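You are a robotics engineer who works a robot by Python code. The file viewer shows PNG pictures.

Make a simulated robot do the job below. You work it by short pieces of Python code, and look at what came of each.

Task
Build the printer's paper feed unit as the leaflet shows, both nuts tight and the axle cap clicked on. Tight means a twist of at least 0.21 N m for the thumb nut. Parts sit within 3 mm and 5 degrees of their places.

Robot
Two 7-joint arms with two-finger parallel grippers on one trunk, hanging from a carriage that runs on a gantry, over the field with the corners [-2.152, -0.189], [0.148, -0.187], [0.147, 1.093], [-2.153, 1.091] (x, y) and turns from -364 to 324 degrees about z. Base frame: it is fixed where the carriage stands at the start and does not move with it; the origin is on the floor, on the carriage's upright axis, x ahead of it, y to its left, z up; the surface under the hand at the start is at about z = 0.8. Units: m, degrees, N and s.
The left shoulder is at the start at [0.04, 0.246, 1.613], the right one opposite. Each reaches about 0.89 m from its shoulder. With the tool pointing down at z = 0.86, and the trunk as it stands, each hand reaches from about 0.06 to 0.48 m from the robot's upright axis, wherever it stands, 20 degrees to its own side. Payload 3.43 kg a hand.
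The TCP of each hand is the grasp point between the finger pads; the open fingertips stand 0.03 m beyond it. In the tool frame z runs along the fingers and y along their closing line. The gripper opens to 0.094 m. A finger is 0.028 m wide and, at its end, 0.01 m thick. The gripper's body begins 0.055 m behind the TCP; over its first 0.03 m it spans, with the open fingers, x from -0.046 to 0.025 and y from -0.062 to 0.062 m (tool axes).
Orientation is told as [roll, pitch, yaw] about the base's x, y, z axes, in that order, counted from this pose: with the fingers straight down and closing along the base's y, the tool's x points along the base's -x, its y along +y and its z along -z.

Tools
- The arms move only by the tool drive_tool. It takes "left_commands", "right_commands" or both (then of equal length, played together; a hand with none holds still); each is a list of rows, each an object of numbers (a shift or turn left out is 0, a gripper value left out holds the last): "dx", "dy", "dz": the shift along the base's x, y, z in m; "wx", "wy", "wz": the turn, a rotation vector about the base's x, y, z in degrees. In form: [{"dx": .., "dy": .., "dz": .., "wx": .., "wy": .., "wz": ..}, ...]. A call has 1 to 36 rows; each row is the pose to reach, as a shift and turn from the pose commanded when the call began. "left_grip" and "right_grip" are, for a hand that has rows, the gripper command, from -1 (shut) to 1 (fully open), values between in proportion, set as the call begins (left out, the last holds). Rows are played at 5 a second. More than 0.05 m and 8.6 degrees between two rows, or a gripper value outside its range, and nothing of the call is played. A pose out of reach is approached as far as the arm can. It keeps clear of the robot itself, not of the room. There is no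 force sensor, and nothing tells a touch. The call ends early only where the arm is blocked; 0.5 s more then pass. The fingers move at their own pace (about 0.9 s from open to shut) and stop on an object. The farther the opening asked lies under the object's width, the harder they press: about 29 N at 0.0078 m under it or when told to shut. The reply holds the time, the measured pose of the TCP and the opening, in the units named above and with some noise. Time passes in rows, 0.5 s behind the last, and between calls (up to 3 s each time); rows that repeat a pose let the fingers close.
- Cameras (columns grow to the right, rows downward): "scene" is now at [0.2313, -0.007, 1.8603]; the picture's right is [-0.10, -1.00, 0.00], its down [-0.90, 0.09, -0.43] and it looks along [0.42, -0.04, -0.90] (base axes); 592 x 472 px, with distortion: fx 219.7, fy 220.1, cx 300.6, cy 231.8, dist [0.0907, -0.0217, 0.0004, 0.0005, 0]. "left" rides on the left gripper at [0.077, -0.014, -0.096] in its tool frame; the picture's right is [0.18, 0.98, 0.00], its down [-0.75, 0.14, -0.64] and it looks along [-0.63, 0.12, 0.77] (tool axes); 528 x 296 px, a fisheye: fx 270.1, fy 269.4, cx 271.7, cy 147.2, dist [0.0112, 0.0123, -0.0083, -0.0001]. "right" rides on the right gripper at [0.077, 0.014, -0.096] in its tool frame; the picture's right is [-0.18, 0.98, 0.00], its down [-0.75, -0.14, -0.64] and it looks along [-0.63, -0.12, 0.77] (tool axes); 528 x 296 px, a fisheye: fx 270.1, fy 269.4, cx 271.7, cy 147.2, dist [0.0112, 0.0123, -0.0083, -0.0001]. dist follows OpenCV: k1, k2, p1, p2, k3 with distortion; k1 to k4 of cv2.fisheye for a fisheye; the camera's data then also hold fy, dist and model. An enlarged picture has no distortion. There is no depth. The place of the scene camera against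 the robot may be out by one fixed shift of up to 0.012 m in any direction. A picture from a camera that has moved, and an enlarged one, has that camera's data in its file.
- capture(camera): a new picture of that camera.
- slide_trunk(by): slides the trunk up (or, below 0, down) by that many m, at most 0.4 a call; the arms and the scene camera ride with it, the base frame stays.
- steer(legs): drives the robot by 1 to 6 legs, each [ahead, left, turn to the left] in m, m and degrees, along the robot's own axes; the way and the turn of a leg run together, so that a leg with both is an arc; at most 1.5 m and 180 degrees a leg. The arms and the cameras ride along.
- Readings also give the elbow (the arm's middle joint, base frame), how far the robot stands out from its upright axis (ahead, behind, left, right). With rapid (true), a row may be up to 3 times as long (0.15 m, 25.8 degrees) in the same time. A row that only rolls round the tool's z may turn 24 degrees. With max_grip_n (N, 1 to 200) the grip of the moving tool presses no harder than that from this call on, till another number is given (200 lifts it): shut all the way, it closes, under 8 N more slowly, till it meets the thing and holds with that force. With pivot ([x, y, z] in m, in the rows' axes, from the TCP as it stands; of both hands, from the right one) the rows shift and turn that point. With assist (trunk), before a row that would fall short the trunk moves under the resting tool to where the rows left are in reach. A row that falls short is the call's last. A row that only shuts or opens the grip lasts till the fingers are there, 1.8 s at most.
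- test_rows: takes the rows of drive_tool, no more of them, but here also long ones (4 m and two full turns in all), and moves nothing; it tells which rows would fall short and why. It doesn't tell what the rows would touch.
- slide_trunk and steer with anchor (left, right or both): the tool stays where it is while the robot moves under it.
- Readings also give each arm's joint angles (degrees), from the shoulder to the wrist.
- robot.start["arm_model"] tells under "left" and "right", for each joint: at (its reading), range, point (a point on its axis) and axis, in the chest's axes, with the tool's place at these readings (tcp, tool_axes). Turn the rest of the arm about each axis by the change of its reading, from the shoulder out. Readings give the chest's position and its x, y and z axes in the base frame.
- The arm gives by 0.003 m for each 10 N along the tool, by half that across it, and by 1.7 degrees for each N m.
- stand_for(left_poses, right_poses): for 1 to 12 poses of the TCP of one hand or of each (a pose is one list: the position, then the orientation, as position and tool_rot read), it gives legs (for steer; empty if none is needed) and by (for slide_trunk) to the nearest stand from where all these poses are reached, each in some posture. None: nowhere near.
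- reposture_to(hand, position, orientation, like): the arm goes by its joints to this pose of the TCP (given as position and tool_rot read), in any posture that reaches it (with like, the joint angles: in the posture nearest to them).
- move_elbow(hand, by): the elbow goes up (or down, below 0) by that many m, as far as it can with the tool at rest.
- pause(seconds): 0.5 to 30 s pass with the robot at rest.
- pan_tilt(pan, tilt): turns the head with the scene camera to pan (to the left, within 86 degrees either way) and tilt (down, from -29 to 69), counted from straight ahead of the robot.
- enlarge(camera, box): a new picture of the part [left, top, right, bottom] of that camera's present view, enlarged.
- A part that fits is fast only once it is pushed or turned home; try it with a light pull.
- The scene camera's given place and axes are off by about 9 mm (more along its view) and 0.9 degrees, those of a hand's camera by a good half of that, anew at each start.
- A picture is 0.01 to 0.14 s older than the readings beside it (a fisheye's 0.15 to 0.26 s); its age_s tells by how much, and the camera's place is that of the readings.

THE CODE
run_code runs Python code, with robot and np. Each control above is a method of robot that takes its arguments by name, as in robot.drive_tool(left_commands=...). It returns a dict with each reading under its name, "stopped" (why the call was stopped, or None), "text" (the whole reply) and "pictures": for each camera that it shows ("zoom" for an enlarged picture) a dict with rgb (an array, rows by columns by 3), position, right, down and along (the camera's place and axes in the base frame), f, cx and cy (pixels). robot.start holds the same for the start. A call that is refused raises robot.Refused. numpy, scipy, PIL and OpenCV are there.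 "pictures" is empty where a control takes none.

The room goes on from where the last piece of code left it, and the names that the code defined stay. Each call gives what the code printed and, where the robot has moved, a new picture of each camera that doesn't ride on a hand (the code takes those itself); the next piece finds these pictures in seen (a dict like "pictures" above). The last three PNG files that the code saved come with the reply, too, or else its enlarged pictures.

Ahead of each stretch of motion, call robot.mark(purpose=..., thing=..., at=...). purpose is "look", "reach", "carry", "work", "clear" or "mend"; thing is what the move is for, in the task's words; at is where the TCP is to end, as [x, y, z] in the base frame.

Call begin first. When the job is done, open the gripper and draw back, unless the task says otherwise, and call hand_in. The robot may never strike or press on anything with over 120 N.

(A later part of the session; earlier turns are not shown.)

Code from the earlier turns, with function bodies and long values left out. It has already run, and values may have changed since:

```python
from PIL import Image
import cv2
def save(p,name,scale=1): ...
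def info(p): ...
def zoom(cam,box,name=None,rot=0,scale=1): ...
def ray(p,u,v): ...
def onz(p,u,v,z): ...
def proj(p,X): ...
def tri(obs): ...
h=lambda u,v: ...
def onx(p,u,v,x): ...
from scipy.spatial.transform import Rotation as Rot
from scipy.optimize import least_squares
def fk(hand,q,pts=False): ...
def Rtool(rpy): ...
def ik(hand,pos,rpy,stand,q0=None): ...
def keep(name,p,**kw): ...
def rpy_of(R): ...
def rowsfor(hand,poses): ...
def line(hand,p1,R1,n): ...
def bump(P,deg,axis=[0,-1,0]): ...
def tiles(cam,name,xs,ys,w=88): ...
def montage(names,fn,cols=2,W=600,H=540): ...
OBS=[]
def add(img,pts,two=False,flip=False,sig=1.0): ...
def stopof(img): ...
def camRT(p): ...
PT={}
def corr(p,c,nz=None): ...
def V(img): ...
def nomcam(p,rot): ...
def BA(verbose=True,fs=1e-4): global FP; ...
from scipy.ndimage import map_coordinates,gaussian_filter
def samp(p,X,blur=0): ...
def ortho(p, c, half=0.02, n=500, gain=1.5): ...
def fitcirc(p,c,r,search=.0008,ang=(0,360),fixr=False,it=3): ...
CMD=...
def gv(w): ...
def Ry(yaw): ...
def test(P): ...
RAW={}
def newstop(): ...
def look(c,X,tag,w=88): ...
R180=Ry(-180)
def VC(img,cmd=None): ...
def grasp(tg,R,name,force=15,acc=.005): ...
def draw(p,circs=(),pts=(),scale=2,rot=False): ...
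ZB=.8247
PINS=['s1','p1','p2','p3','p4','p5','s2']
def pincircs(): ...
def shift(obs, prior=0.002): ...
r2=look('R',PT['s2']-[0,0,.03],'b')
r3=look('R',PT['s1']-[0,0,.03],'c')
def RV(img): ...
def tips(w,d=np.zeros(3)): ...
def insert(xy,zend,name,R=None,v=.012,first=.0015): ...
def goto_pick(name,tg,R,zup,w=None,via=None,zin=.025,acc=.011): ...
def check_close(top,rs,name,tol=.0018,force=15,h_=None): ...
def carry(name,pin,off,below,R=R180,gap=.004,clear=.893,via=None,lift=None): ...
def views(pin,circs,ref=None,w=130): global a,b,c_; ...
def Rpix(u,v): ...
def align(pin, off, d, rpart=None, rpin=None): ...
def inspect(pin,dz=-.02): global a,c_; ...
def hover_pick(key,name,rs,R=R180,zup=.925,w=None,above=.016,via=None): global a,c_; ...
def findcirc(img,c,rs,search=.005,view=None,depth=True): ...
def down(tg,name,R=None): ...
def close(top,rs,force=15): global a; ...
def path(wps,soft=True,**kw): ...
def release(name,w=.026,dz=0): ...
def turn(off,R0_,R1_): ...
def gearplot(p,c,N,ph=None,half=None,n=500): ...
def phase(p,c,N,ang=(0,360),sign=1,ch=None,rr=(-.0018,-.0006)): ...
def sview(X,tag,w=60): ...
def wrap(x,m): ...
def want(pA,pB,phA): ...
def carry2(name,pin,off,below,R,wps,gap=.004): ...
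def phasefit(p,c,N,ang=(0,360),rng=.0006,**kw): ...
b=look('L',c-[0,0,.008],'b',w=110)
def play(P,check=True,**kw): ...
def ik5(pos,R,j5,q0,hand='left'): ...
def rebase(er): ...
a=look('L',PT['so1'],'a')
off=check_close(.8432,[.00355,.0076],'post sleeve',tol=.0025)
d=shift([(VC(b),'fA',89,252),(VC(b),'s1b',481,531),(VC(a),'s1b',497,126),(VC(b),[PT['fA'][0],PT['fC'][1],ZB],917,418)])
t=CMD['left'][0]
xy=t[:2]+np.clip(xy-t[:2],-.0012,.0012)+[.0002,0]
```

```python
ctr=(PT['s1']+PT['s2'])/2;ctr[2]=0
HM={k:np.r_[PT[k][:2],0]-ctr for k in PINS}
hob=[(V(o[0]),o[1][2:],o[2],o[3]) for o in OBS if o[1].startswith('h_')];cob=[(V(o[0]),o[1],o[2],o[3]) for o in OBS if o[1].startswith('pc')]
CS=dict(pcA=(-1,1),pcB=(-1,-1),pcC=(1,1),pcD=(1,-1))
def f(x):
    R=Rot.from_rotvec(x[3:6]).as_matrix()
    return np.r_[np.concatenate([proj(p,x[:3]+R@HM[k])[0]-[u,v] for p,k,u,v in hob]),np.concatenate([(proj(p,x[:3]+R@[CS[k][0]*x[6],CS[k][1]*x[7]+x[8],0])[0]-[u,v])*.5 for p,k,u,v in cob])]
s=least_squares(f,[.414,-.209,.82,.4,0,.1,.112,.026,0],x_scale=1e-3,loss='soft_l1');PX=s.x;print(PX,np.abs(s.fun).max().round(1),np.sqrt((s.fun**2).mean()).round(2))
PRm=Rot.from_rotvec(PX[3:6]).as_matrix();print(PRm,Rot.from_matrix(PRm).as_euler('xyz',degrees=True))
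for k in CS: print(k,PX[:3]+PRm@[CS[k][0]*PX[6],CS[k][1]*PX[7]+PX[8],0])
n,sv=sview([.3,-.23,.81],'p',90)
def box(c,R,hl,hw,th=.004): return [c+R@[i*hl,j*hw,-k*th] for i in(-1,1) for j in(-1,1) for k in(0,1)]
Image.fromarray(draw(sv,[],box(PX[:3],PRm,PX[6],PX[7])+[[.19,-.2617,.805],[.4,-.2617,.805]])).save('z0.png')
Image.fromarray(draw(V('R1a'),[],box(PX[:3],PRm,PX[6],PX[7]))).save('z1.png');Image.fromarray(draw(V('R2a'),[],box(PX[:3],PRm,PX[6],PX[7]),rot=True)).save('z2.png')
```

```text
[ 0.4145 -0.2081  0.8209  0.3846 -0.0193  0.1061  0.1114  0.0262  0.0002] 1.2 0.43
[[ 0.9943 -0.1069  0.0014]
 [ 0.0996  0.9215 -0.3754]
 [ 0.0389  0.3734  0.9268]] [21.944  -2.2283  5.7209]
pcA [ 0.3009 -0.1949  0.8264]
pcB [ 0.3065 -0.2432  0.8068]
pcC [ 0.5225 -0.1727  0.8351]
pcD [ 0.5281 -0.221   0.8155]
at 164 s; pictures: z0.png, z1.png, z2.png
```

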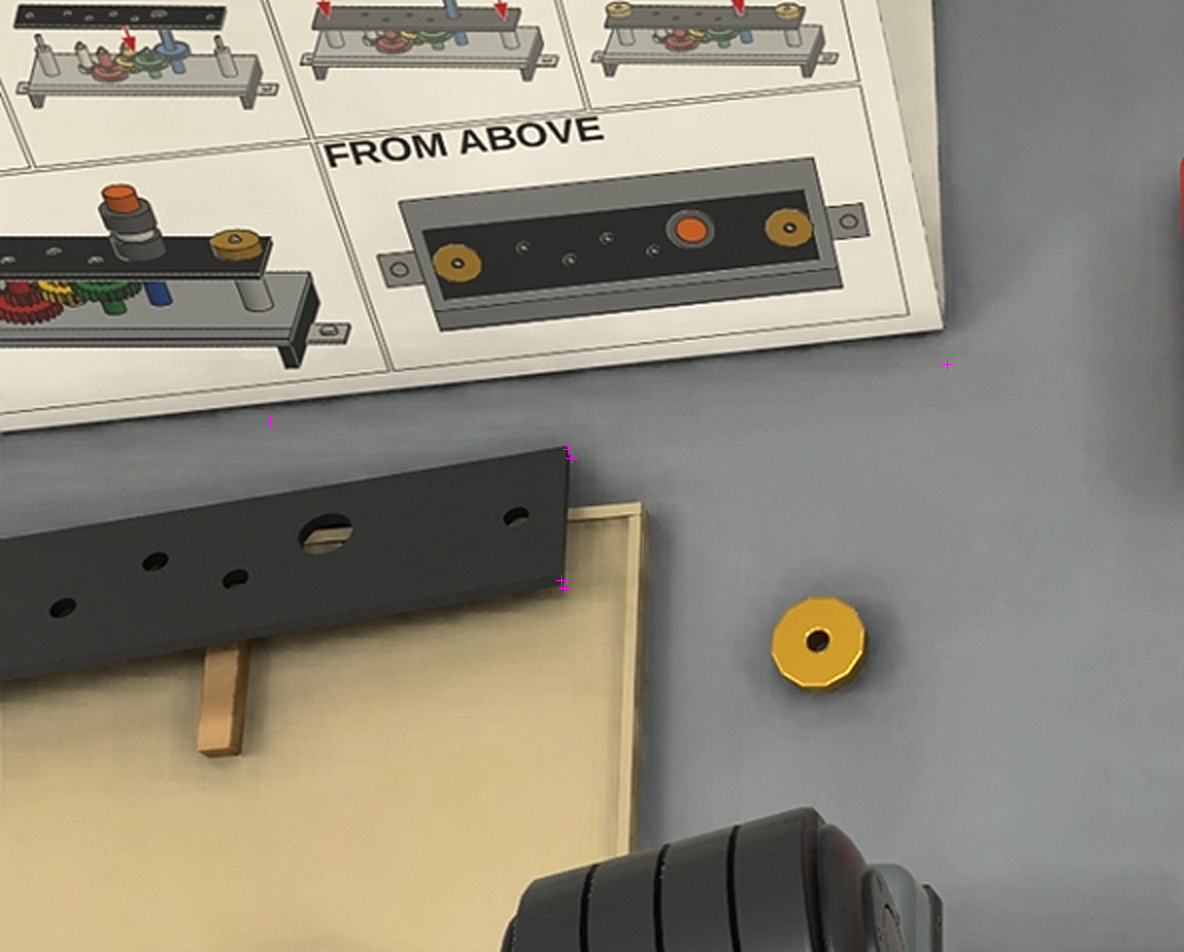

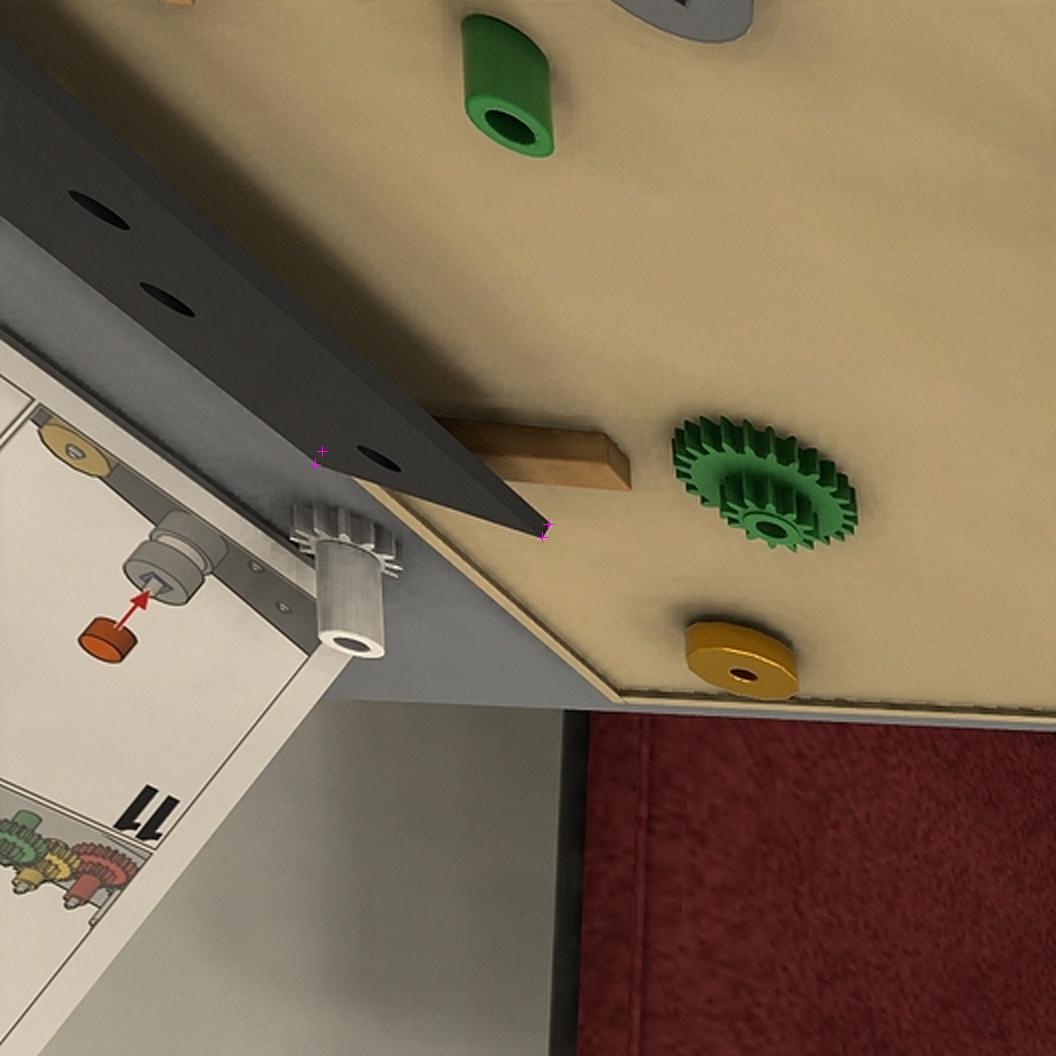

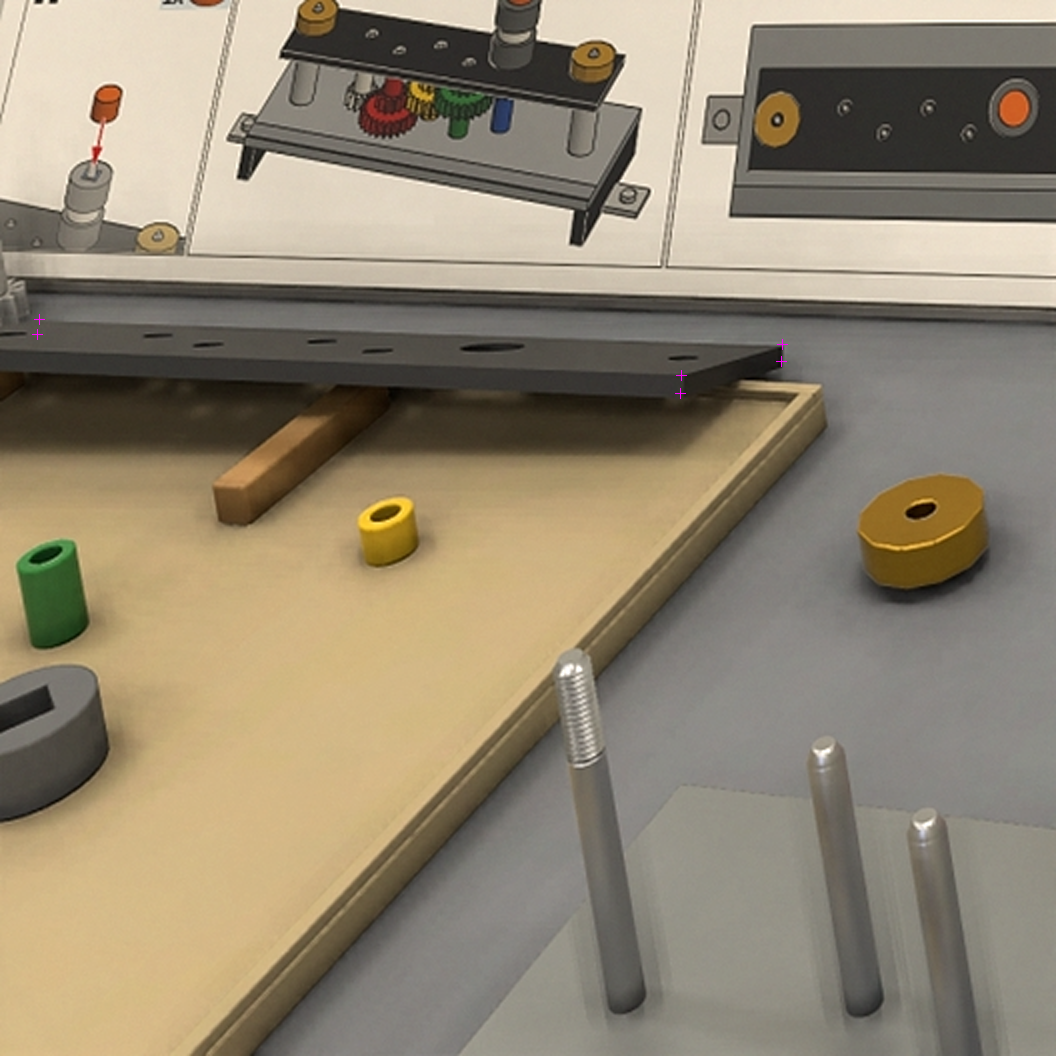

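```python
nP=PRm[:,2];RP=PRm@R180;G=PX[:3]+nP*.024
for ST in [(.058,.328,-89.5,1.4335),(.058,.277,-89.5,1.4335),(.058,.265,-89.5,1.4335)]:
    for p in (G,G+nP*.04):
        for j5 in (0,20):
            q,el,e=ik5(p,RP,j5,np.array([20,0,0,60,10,-90,-100.]));print(ST[1],p,q.round(0),round(e,1))
ST=(.058,.328,-89.5,1.4335)
```

```text
0.328 [ 0.4146 -0.2171  0.8431] [ 49.   8.   3.  10.  -0. -80. -93.] 14.6
0.328 [ 0.4146 -0.2171  0.8431] [  49.    6.    5.   10.   15.  -79. -107.] 17.3
0.328 [ 0.4146 -0.2322  0.8802] [ 52.   8.   2.  10.  -0. -84. -93.] 7.7
0.328 [ 0.4146 -0.2322  0.8802] [  52.    6.    4.   10.   17.  -83. -108.] 10.7
0.277 [ 0.4146 -0.2171  0.8431] [ 31.   8.   5.  40.   0. -93. -94.] 0.0
0.277 [ 0.4146 -0.2171  0.8431] [  33.    6.    3.   37.   20.  -92. -111.] 0.0
0.277 [ 0.4146 -0.2322  0.8802] [ 32.   8.   5.  45.  -0. -99. -94.] 0.0
0.277 [ 0.4146 -0.2322  0.8802] [  33.    7.    1.   43.   20.  -99. -110.] 0.0
0.265 [ 0.4146 -0.2171  0.8431] [ 28.   7.   6.  45.  -0. -95. -94.] 0.0
0.265 [ 0.4146 -0.2171  0.8431] [  29.    6.    3.   43.   20.  -95. -111.] 0.0
0.265 [ 0.4146 -0.2322  0.8802] [  28.    7.    6.   50.   -0. -101.  -94.] 0.0
0.265 [ 0.4146 -0.2322  0.8802] [  30.    7.    1.   48.   20. -101. -110.] 0.0
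at 164 s; pictures: none, as the robot has not moved
```

```python
release('post sleeve',w=.029,dz=.0008)
t=CMD['left'][0];robot.mark(purpose='clear',thing='post sleeve',at=[t[0]+.03,t[1]-.02,.93])
play(path([([t[0],t[1],.925],R180),([t[0]+.03,t[1]-.02,.93],R180)],rad=.008))
robot.mark(purpose='reach',thing='top plate',at=CMD['left'][0].tolist())
r=robot.steer(legs=[[.051,0,0]],anchor='both');print(r['left_position'],r['left_tool_rot'],r['right_position'],r['robot x, y, heading'],r['stopped']);ST=(.058,.277,-89.5,1.4335)
tg=G+nP*.028;robot.mark(purpose='reach',thing='top plate',at=tg.tolist())
play(path([(G+nP*.058+[0,.012,0],RP),(tg,RP)],acc=.007,rad=.025),grip=gv(.061),hold=2)
s=newstop();save(RAW['L'],'left.png',2)
PLv=lambda k:PX[:3]+PRm@HM[k]
a=look('L',PLv('p3'),'a',w=150);b=look('L',PLv('p1'),'b',w=130)
def platecircs(c,R):
    th=np.linspace(0,2*np.pi,24,endpoint=False);U=np.c_[np.cos(th),np.sin(th),0*th]
    return np.concatenate([c+(HM[k]+U*(.0078 if k=='p5' else .0035))@R.T for k in PINS]+[c+np.c_[np.linspace(-PX[6],PX[6],40),np.full(40,j*PX[7]),np.zeros(40)]@R.T for j in(-1,1)])
def drawpts(p,X,scale=2,rot=False,gain=2.2):
    im=np.clip(np.asarray(p['rgb']).astype(float)*gain,0,255).astype(np.uint8);im=cv2.resize(im,None,fx=scale,fy=scale,interpolation=cv2.INTER_CUBIC)
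    for u,v in (proj(p,X)+.5)*scale-.5:
        if abs(u)<5000 and abs(v)<5000: cv2.circle(im,(int(round(u)),int(round(v))),1,(0,255,0),-1)
    return im[::-1,::-1] if rot else im
Image.fromarray(drawpts(VC(a),platecircs(PX[:3],PRm))).save('z0.png');Image.fromarray(drawpts(VC(b),platecircs(PX[:3],PRm))).save('z1.png')
```

```text
t 167.3 rows 7 cmd [ 0.2276 -0.0416  0.93  ] err mm [-0.3  0.9  1.3] deg [-0.1  0.1 -0.3] w 0.029 q [-3.7, 9.9, -28.0, 106.5, 40.1, -100.9, -101.5] [120.0, -60.0]
[0.2276, -0.0403, 0.9297] [0.1, -0.1, 179.7] [-0.0401, 0.1874, 0.9434] [0.0616, 0.2821, -89.6] None
t 172.3 rows 16 cmd [ 0.4146 -0.2276  0.8691] err mm [0.8 1.7 0.4] deg [ 0.   0.2 -0.2] w 0.0612 q [32.5, 6.5, 1.2, 42.1, 22.2, -97.4, -112.6] [130.0, -320.0]
at 172 s; pictures: scene, left.png, z0.png, z1.png
```

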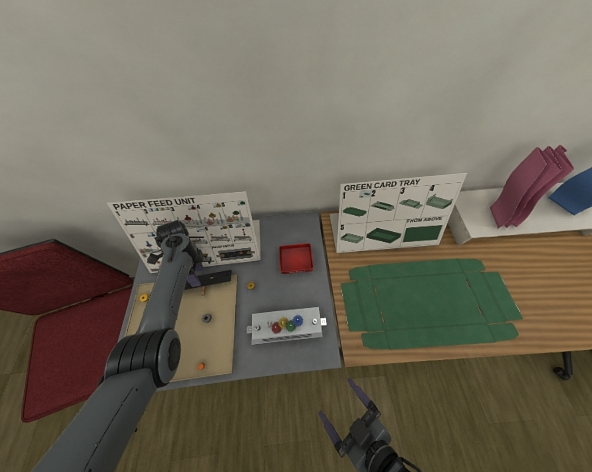

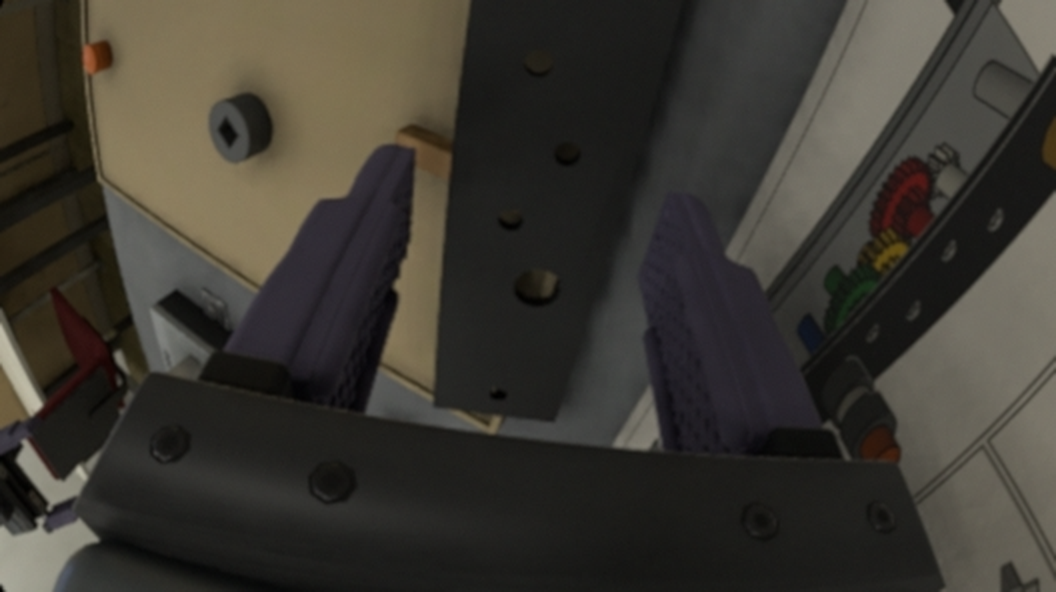

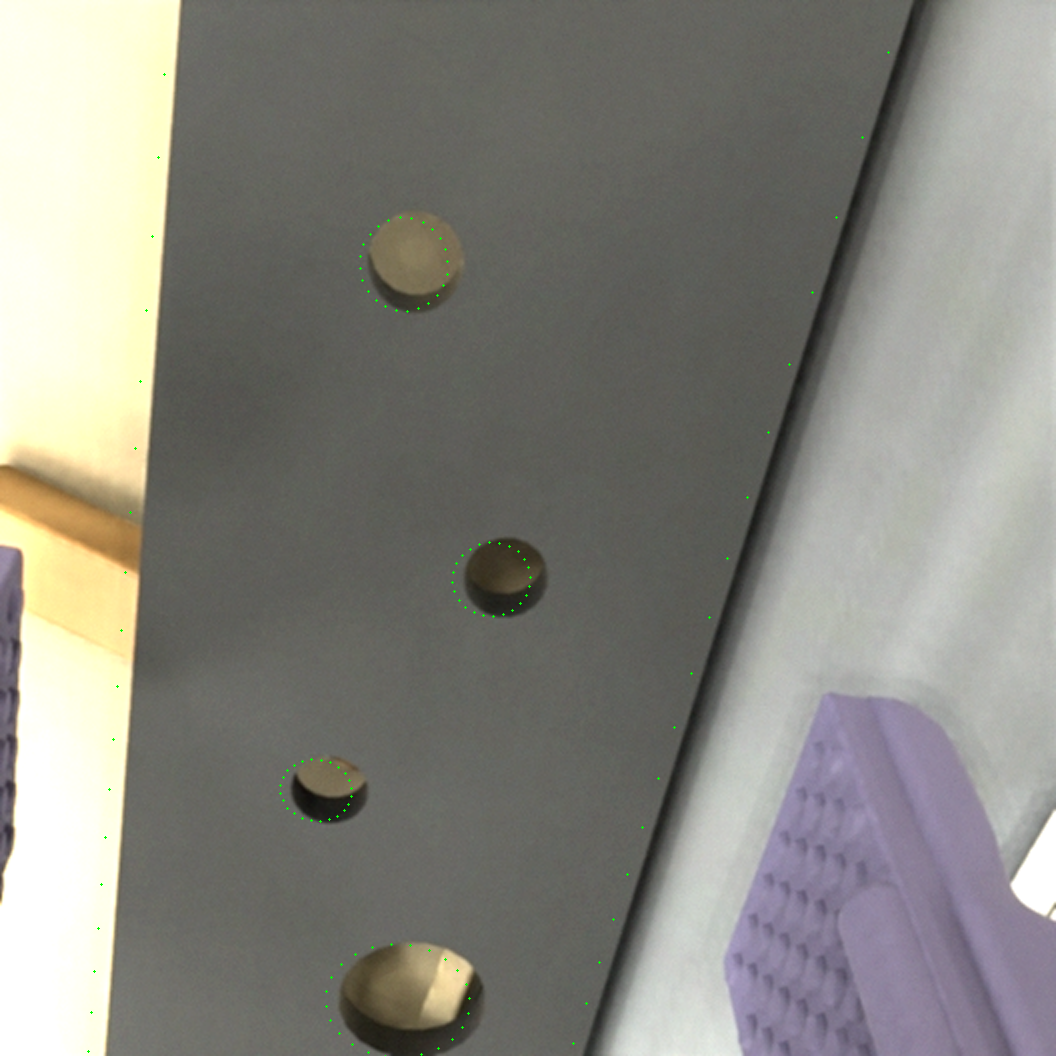

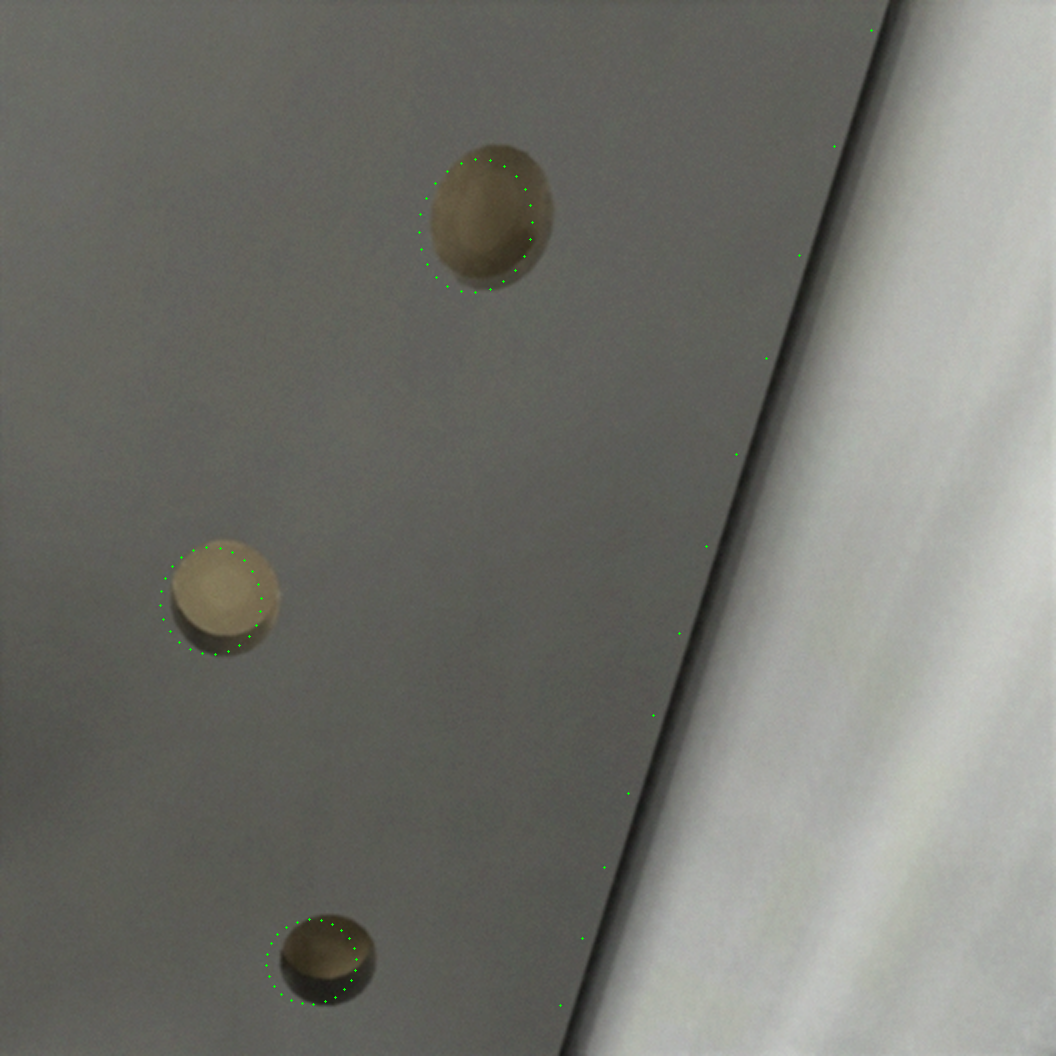

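```python
def platemodel(rh=.00375,rb=.0078,hw=.0262,hl=.1114):
    th=np.linspace(0,2*np.pi,36,endpoint=False);U=np.c_[np.cos(th),np.sin(th),0*th];X=[];N=[];K=[]
    for k in PINS: X.append(HM[k]+U*(rb if k=='p5' else rh));N.append(U);K+=[1 if k=='p5' else 0]*36
    for j in(-1,1): X.append(np.c_[np.linspace(-.105,.105,70),np.full(70,j*hw),np.zeros(70)]);N.append(np.tile([0,j,0.],(70,1)));K+=[2]*70
    X.append(np.c_[np.full(20,-hl),np.linspace(-.023,.023,20),np.zeros(20)]);N.append(np.tile([-1.,0,0],(20,1)));K+=[3]*20
    return np.concatenate(X),np.concatenate(N),np.array(K)
PDIM=np.array([.00375,.0078,.0262,.1114])
def fitplate(views_,c,R,searches=(.002,.001,.0005,.0004),free=False):
    global PDIM
    for sr in searches:
        X,N,K=platemodel(*PDIM);obs=[]
        for p in views_:
            s_=np.linspace(-sr,sr,41);W=c+(X[:,None]+N[:,None]*s_[None,:,None])@R.T;I=samp(p,W,.7);ok=~np.isnan(I).any((1,2));I=np.nan_to_num(I)
            out=I[:,-1] ;ins=np.where((K<2)[:,None],I[:,-1],I[:,0]);ok&=(np.abs(ins[:,2]-ins[:,1])<5)&(ins.mean(1)<70)
            Gd=gaussian_filter(np.linalg.norm(np.gradient(np.log(I+8),axis=1),axis=-1),(0,1.2));j=Gd.argmax(1);ok&=(j>1)&(j<39)&(Gd.max(1)*41>.25)
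            for i in np.where(ok)[0]: obs.append((np.array(p['position']),W[i,j[i]]-np.array(p['position']),i))
        O=np.array([o[0] for o in obs]);Dv=np.array([o[1] for o in obs]);ix=np.array([o[2] for o in obs])
        def f(x):
            Rr=Rot.from_rotvec(x[3:6]).as_matrix()@R;o=(O-c-x[:3])@Rr;dd=Dv@Rr;Pp=o-dd*(o[:,2]/dd[:,2])[:,None]
            e=((Pp-X[ix])*N[ix]).sum(1)-x[6:][K[ix]];return np.r_[e*1e4,x[6:]*(1e3 if free else 1e6)]
        s=least_squares(f,np.zeros(10),loss='cauchy',f_scale=1,x_scale=1e-4);c=c+s.x[:3];R=Rot.from_rotvec(s.x[3:6]).as_matrix()@R
        if free: PDIM=PDIM+s.x[6:]
    print('n',len(ix),'inl',np.mean(np.abs(s.fun[:-4])<1.5).round(2),'c',c,'rpy',Rot.from_matrix(R).as_euler('xyz',degrees=True).round(2),PDIM*1000);return c,R
b2=look('L',PLv('s2')+[.02,0,0],'c',w=110)
pc,pR=fitplate([VC(a),VC(b),VC(b2)],PX[:3]-PRm[:,1]*.0012,PRm,free=True)
print('in tool',CMD['left'][1].T@(pc-CMD['left'][0]))
X,N,K=platemodel(*PDIM);montage([drawpts(VC(v),pc+X@pR.T,scale=1) for v in (a,b2)],'z0.png')
```

```text
n 445 inl 0.85 c [ 0.4153 -0.2094  0.821 ] rpy [22.19 -2.73  6.09] [  3.7049   7.8865  26.03   111.6542]
in tool [0.0007 0.0012 0.0514]
at 172 s; pictures: z0.png
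```

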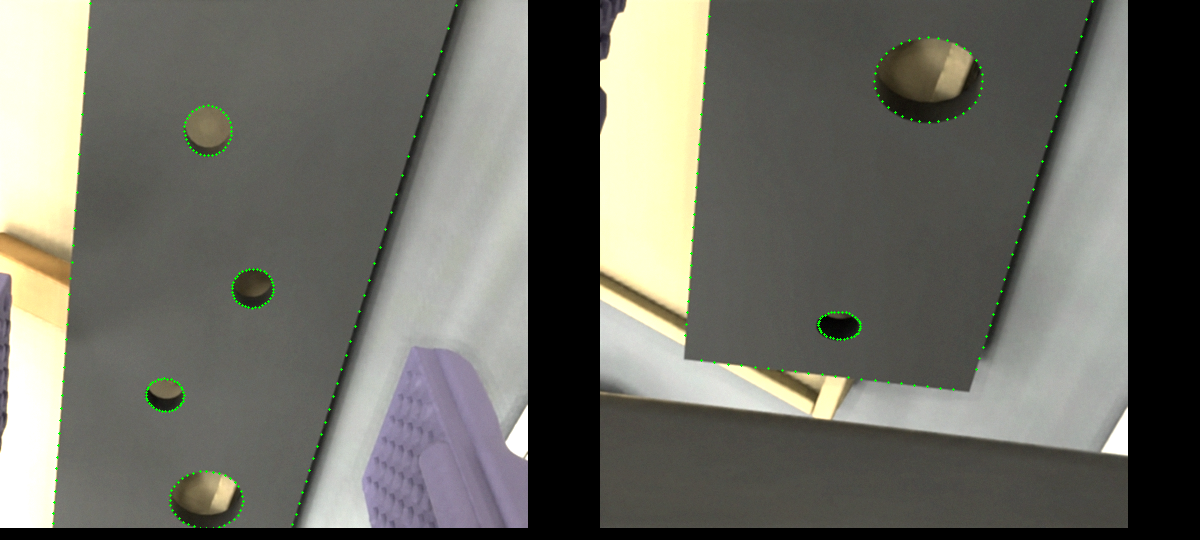

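```python
nP=pR[:,2];RP=pR@R180;G=pc+nP*.0238+pR[:,1]*.0005
robot.mark(purpose='reach',thing='top plate',at=G.tolist())
play(path([(G+nP*.02,RP),(G,RP)],v=.01,acc=.003,rad=.004),hold=1)
def platelook(c,R):
    global a,b,b2
    s=newstop();a=look('L',c+R@HM['p3'],'a',w=170);b=look('L',c+R@HM['p1'],'b',w=130);b2=look('L',c+R@(HM['s2']+[.025,0,0]),'c',w=110)
    c,R=fitplate([VC(a),VC(b),VC(b2)],c,R);t,Rt=CMD['left'];print('in tool mm',(Rt.T@(c-t)*1000).round(2),'tilt',np.degrees(Rot.from_matrix(R@R180@Rt.T).as_rotvec()).round(2))
    X,N,K=platemodel(*PDIM);montage([drawpts(VC(v),c+X@R.T,scale=1) for v in (a,b2)],'z0.png');return c,R
pc,pR=platelook(pc,pR);save(RAW['L'],'left.png',2)
```

```text
t 174.2 rows 9 cmd [ 0.4152 -0.218   0.8432] err mm [0.3 2.3 1.1] deg [-0.3  0.2 -0.2] w 0.0612 q [33.3, 5.5, 2.3, 36.5, 26.0, -92.2, -115.7] [120.0, -310.0]
n 357 inl 0.87 c [ 0.4155 -0.2096  0.8206] rpy [22.58 -2.67  5.94] [  3.7049   7.8865  26.03   111.6542]
in tool mm [ 0.12  0.85 24.16] tilt [ 0.38  0.1  -0.13]
at 174 s; pictures: scene, z0.png, left.png
```

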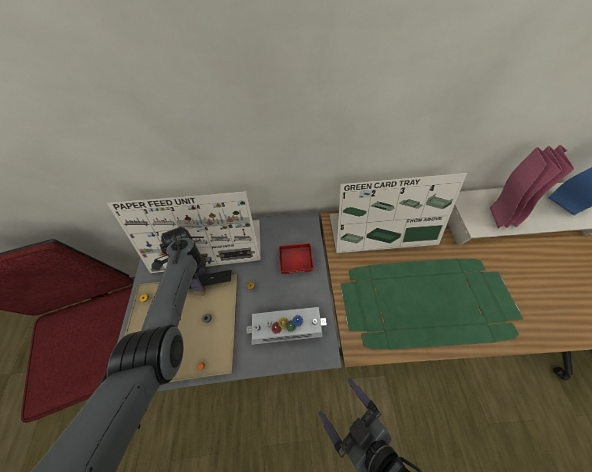

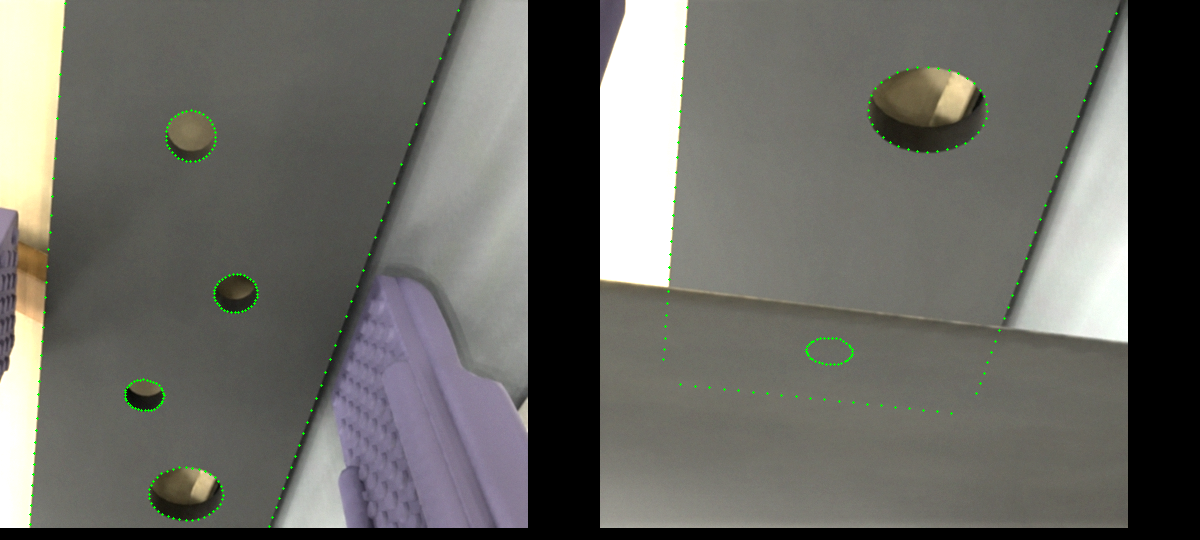

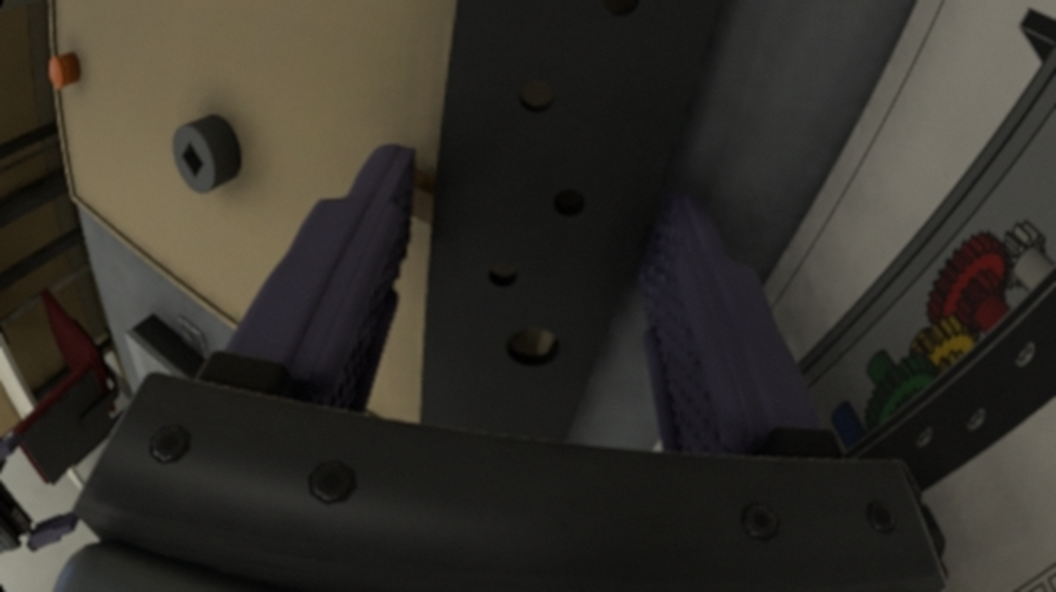

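```python
play([CMD['left']],grip=-1,force=29)
pc,pR=platelook(pc,pR)
```

```text
t 175.5 rows 1 cmd [ 0.4152 -0.218   0.8432] err mm [0.2 1.3 1.2] deg [-0.3  0.2 -0.2] w 0.0517 q [33.4, 5.5, 2.3, 36.4, 25.9, -92.1, -115.7] [120.0, -310.0]
n 355 inl 0.88 c [ 0.4148 -0.209   0.8208] rpy [22.78 -2.7   5.98] [  3.7049   7.8865  26.03   111.6542]
in tool mm [-0.45  0.15 24.19] tilt [ 0.59  0.1  -0.08]
at 176 s; pictures: scene, z0.png
```

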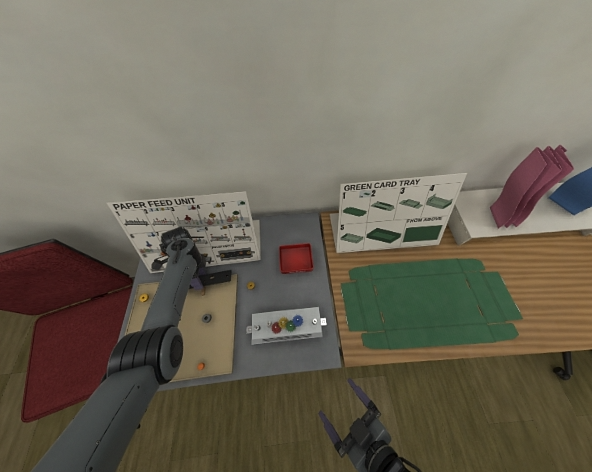

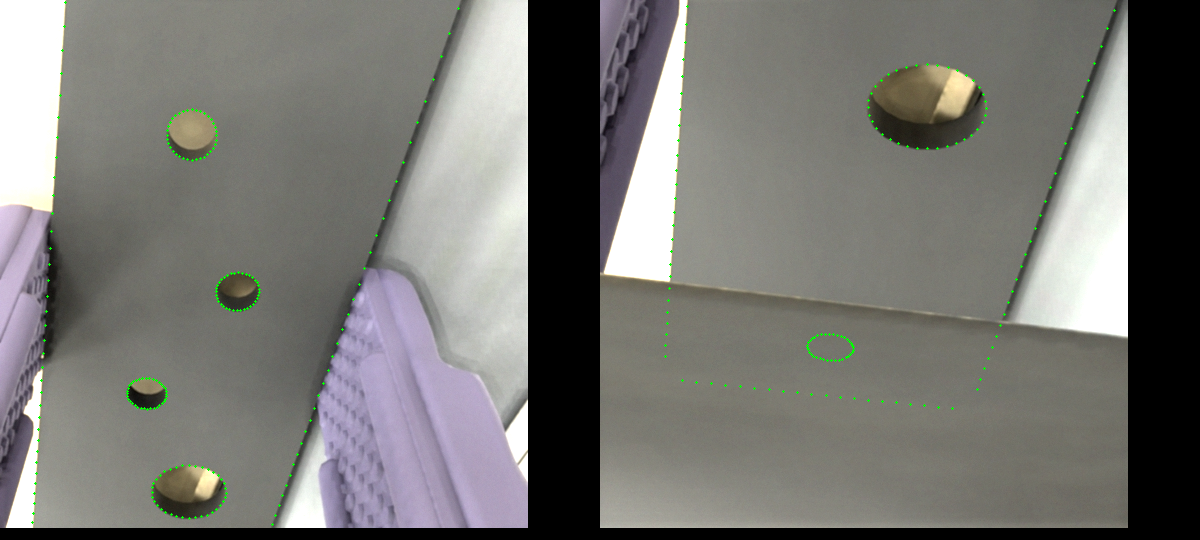

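```python
t,Rt=CMD['left'];PLo=Rt.T@(pc-t);PLR=Rt.T@pR
Rlev=PLR.T   # tool orientation that makes the plate level and square
print(rpy_of(Rlev))
tg=np.array([.405,-.185,.89]);robot.mark(purpose='carry',thing='top plate',at=tg.tolist())
play(path([(t+[0,0,.018],RP),(tg,Rlev)],v=.02,wmax=4,acc=.004,rad=.008),hold=1)
t,Rt=CMD['left'];pc,pR=platelook(t+Rt@PLo,Rt@PLR)
c_=look('R',PT['p3']-[0,0,.02],'a',w=170);Image.fromarray(draw(RV(c_),[(PT[k],.0017) for k in PINS],rot=True)).save('z1.png')
```

```text
[   0.5939   -0.0088 -179.8844]
t 178.4 rows 14 cmd [ 0.405 -0.185  0.89 ] err mm [-0.4  0.8 -0.3] deg [-0.   0.1 -0.3] w 0.0517 q [8.0, 1.5, 7.3, 83.6, 29.1, -91.3, -127.2] [150.0, -350.0]
n 348 inl 0.82 c [ 0.4044 -0.1854  0.8655] rpy [ 0.06  0.19 -0.05] [  3.7049   7.8865  26.03   111.6542]
in tool mm [-0.55  0.12 24.54] tilt [ 0.66  0.18 -0.17]
at 178 s; pictures: scene, z0.png, z1.png
```

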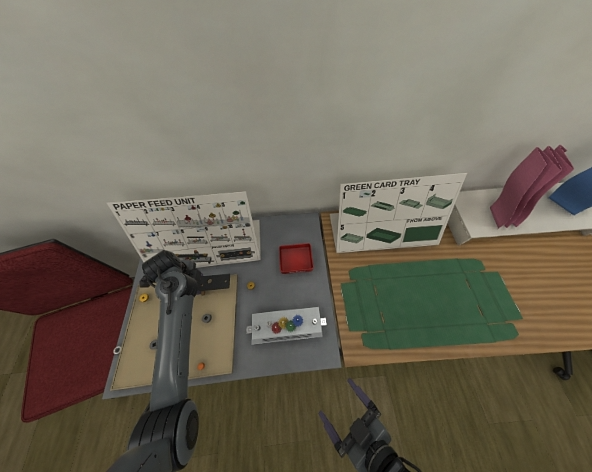

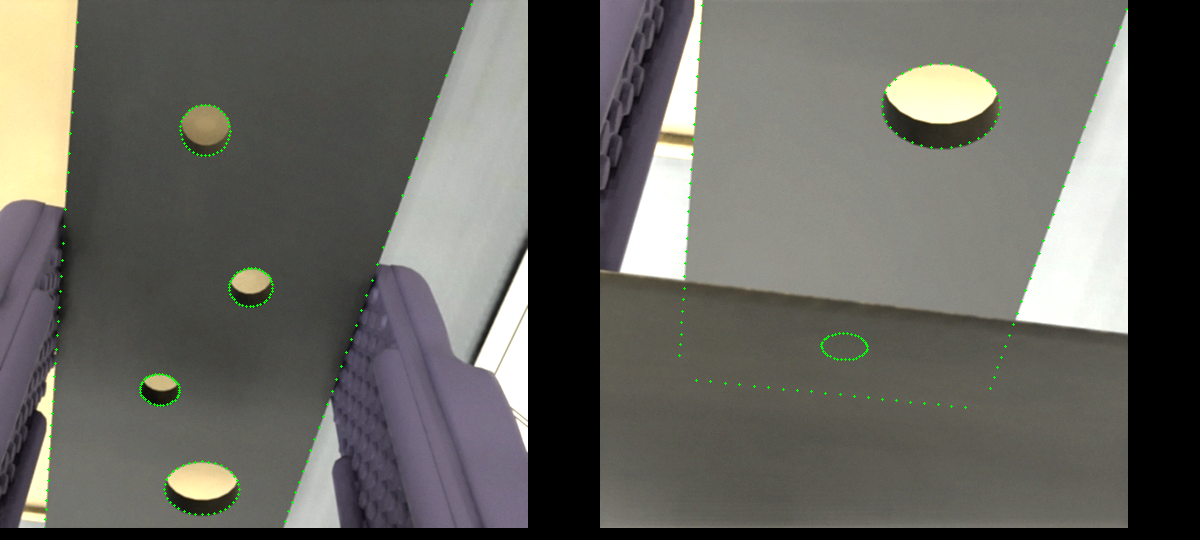

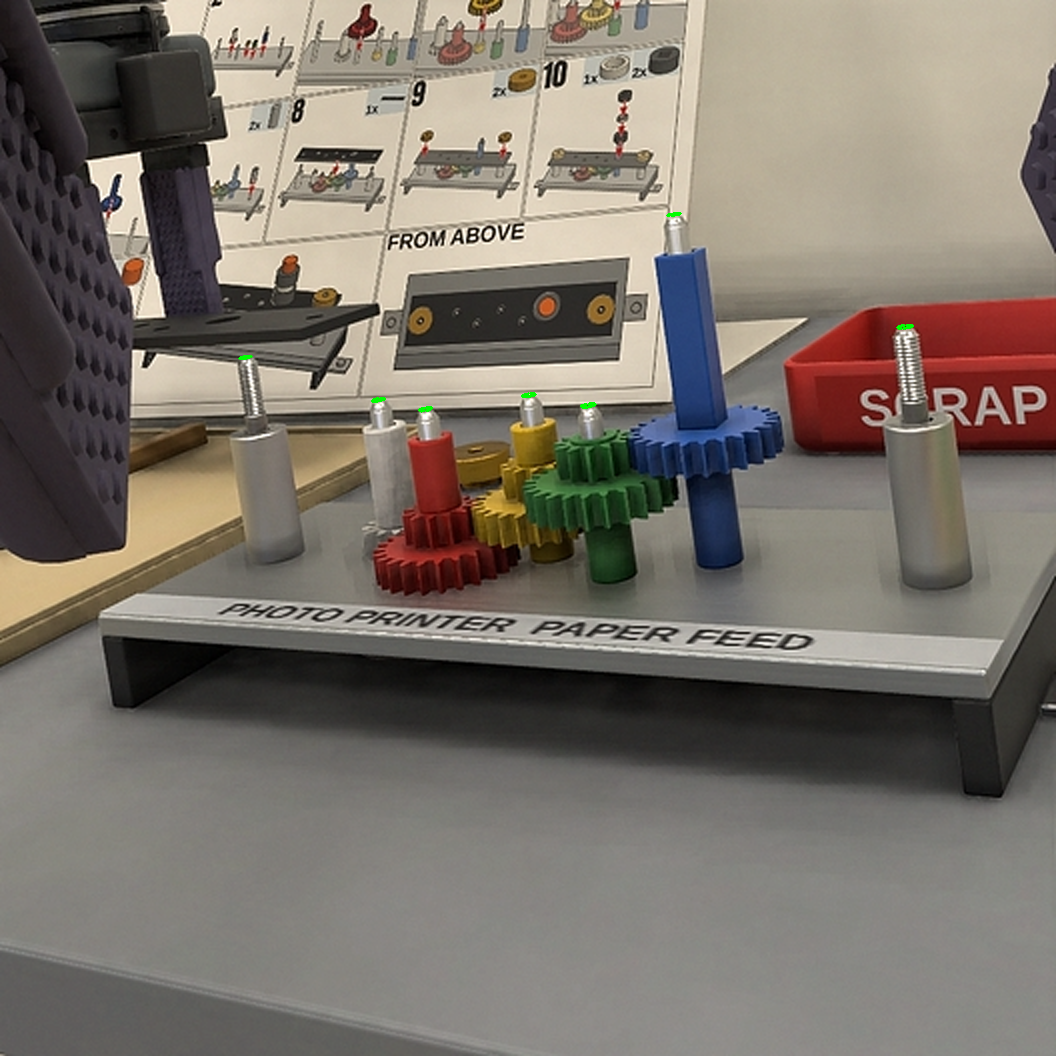

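```python
t,Rt=CMD['left'];PLo=Rt.T@(pc-t);PLR=Rt.T@pR;Rlev=PLR.T
rebase([0,.1,-.25])
D0=np.array([.0003,-.0005,-.0005])
tg=np.r_[ctr[:2],.9215]+D0-Rlev@PLo;robot.mark(purpose='carry',thing='top plate',at=tg.tolist())
play(path([([.33,-.15,.935],Rlev),([.16,-.06,.957],Rlev),(tg+[0,0,.01],Rlev),(tg,Rlev)],v=.03,acc=.005,rad=.02),hold=1)
t,Rt=CMD['left'];pc,pR=platelook(t+Rt@PLo,Rt@PLR)
def sideviews():
    global r1,r2,r3
    r1=look('R',PT['s1']+[-.015,0,0],'a');r2=look('R',PT['p5']+[0.01,0,-.02],'b');r3=look('R',PT['s2']+[0.01,0,0],'c')
sideviews()
def pedges(c,R): return np.concatenate([c+np.c_[np.linspace(-PDIM[3],PDIM[3],60),np.full(60,j*PDIM[2]),np.full(60,z)]@R.T for j,z in((1,0),(1,-.004),(-1,0))]+[c+np.c_[np.full(15,i*PDIM[3]),np.linspace(-PDIM[2],PDIM[2],15),np.full(15,0.)]@R.T for i in(-1,1)])
pp=np.array([PT[k] for k in PINS])
Image.fromarray(drawpts(RV(r1),np.r_[pedges(pc-D0,pR),pp],rot=True,gain=1.6)).save('z1.png');Image.fromarray(drawpts(RV(r3),np.r_[pedges(pc-D0,pR),pp],rot=True,gain=1.6)).save('z2.png')
save(RAW['L'],'z0.png',2)
```

```text
t 182.9 rows 21 cmd [ 0.0994 -0.0224  0.9455] err mm [-1.1  0.6  0.2] deg [-0.1  0.1 -0.1] w 0.0517 q [1.6, 13.0, -55.1, 110.4, 38.3, -102.9, -72.2] [150.0, -30.0]
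n 355 inl 0.82 c [ 0.0989 -0.0228  0.9211] rpy [ 0.1  -0.06  0.03] [  3.7049   7.8865  26.03   111.6542]
in tool mm [-0.56  0.12 24.47] tilt [ 0.76  0.12 -0.13]
at 183 s; pictures: scene, z1.png, z2.png, z0.png
```

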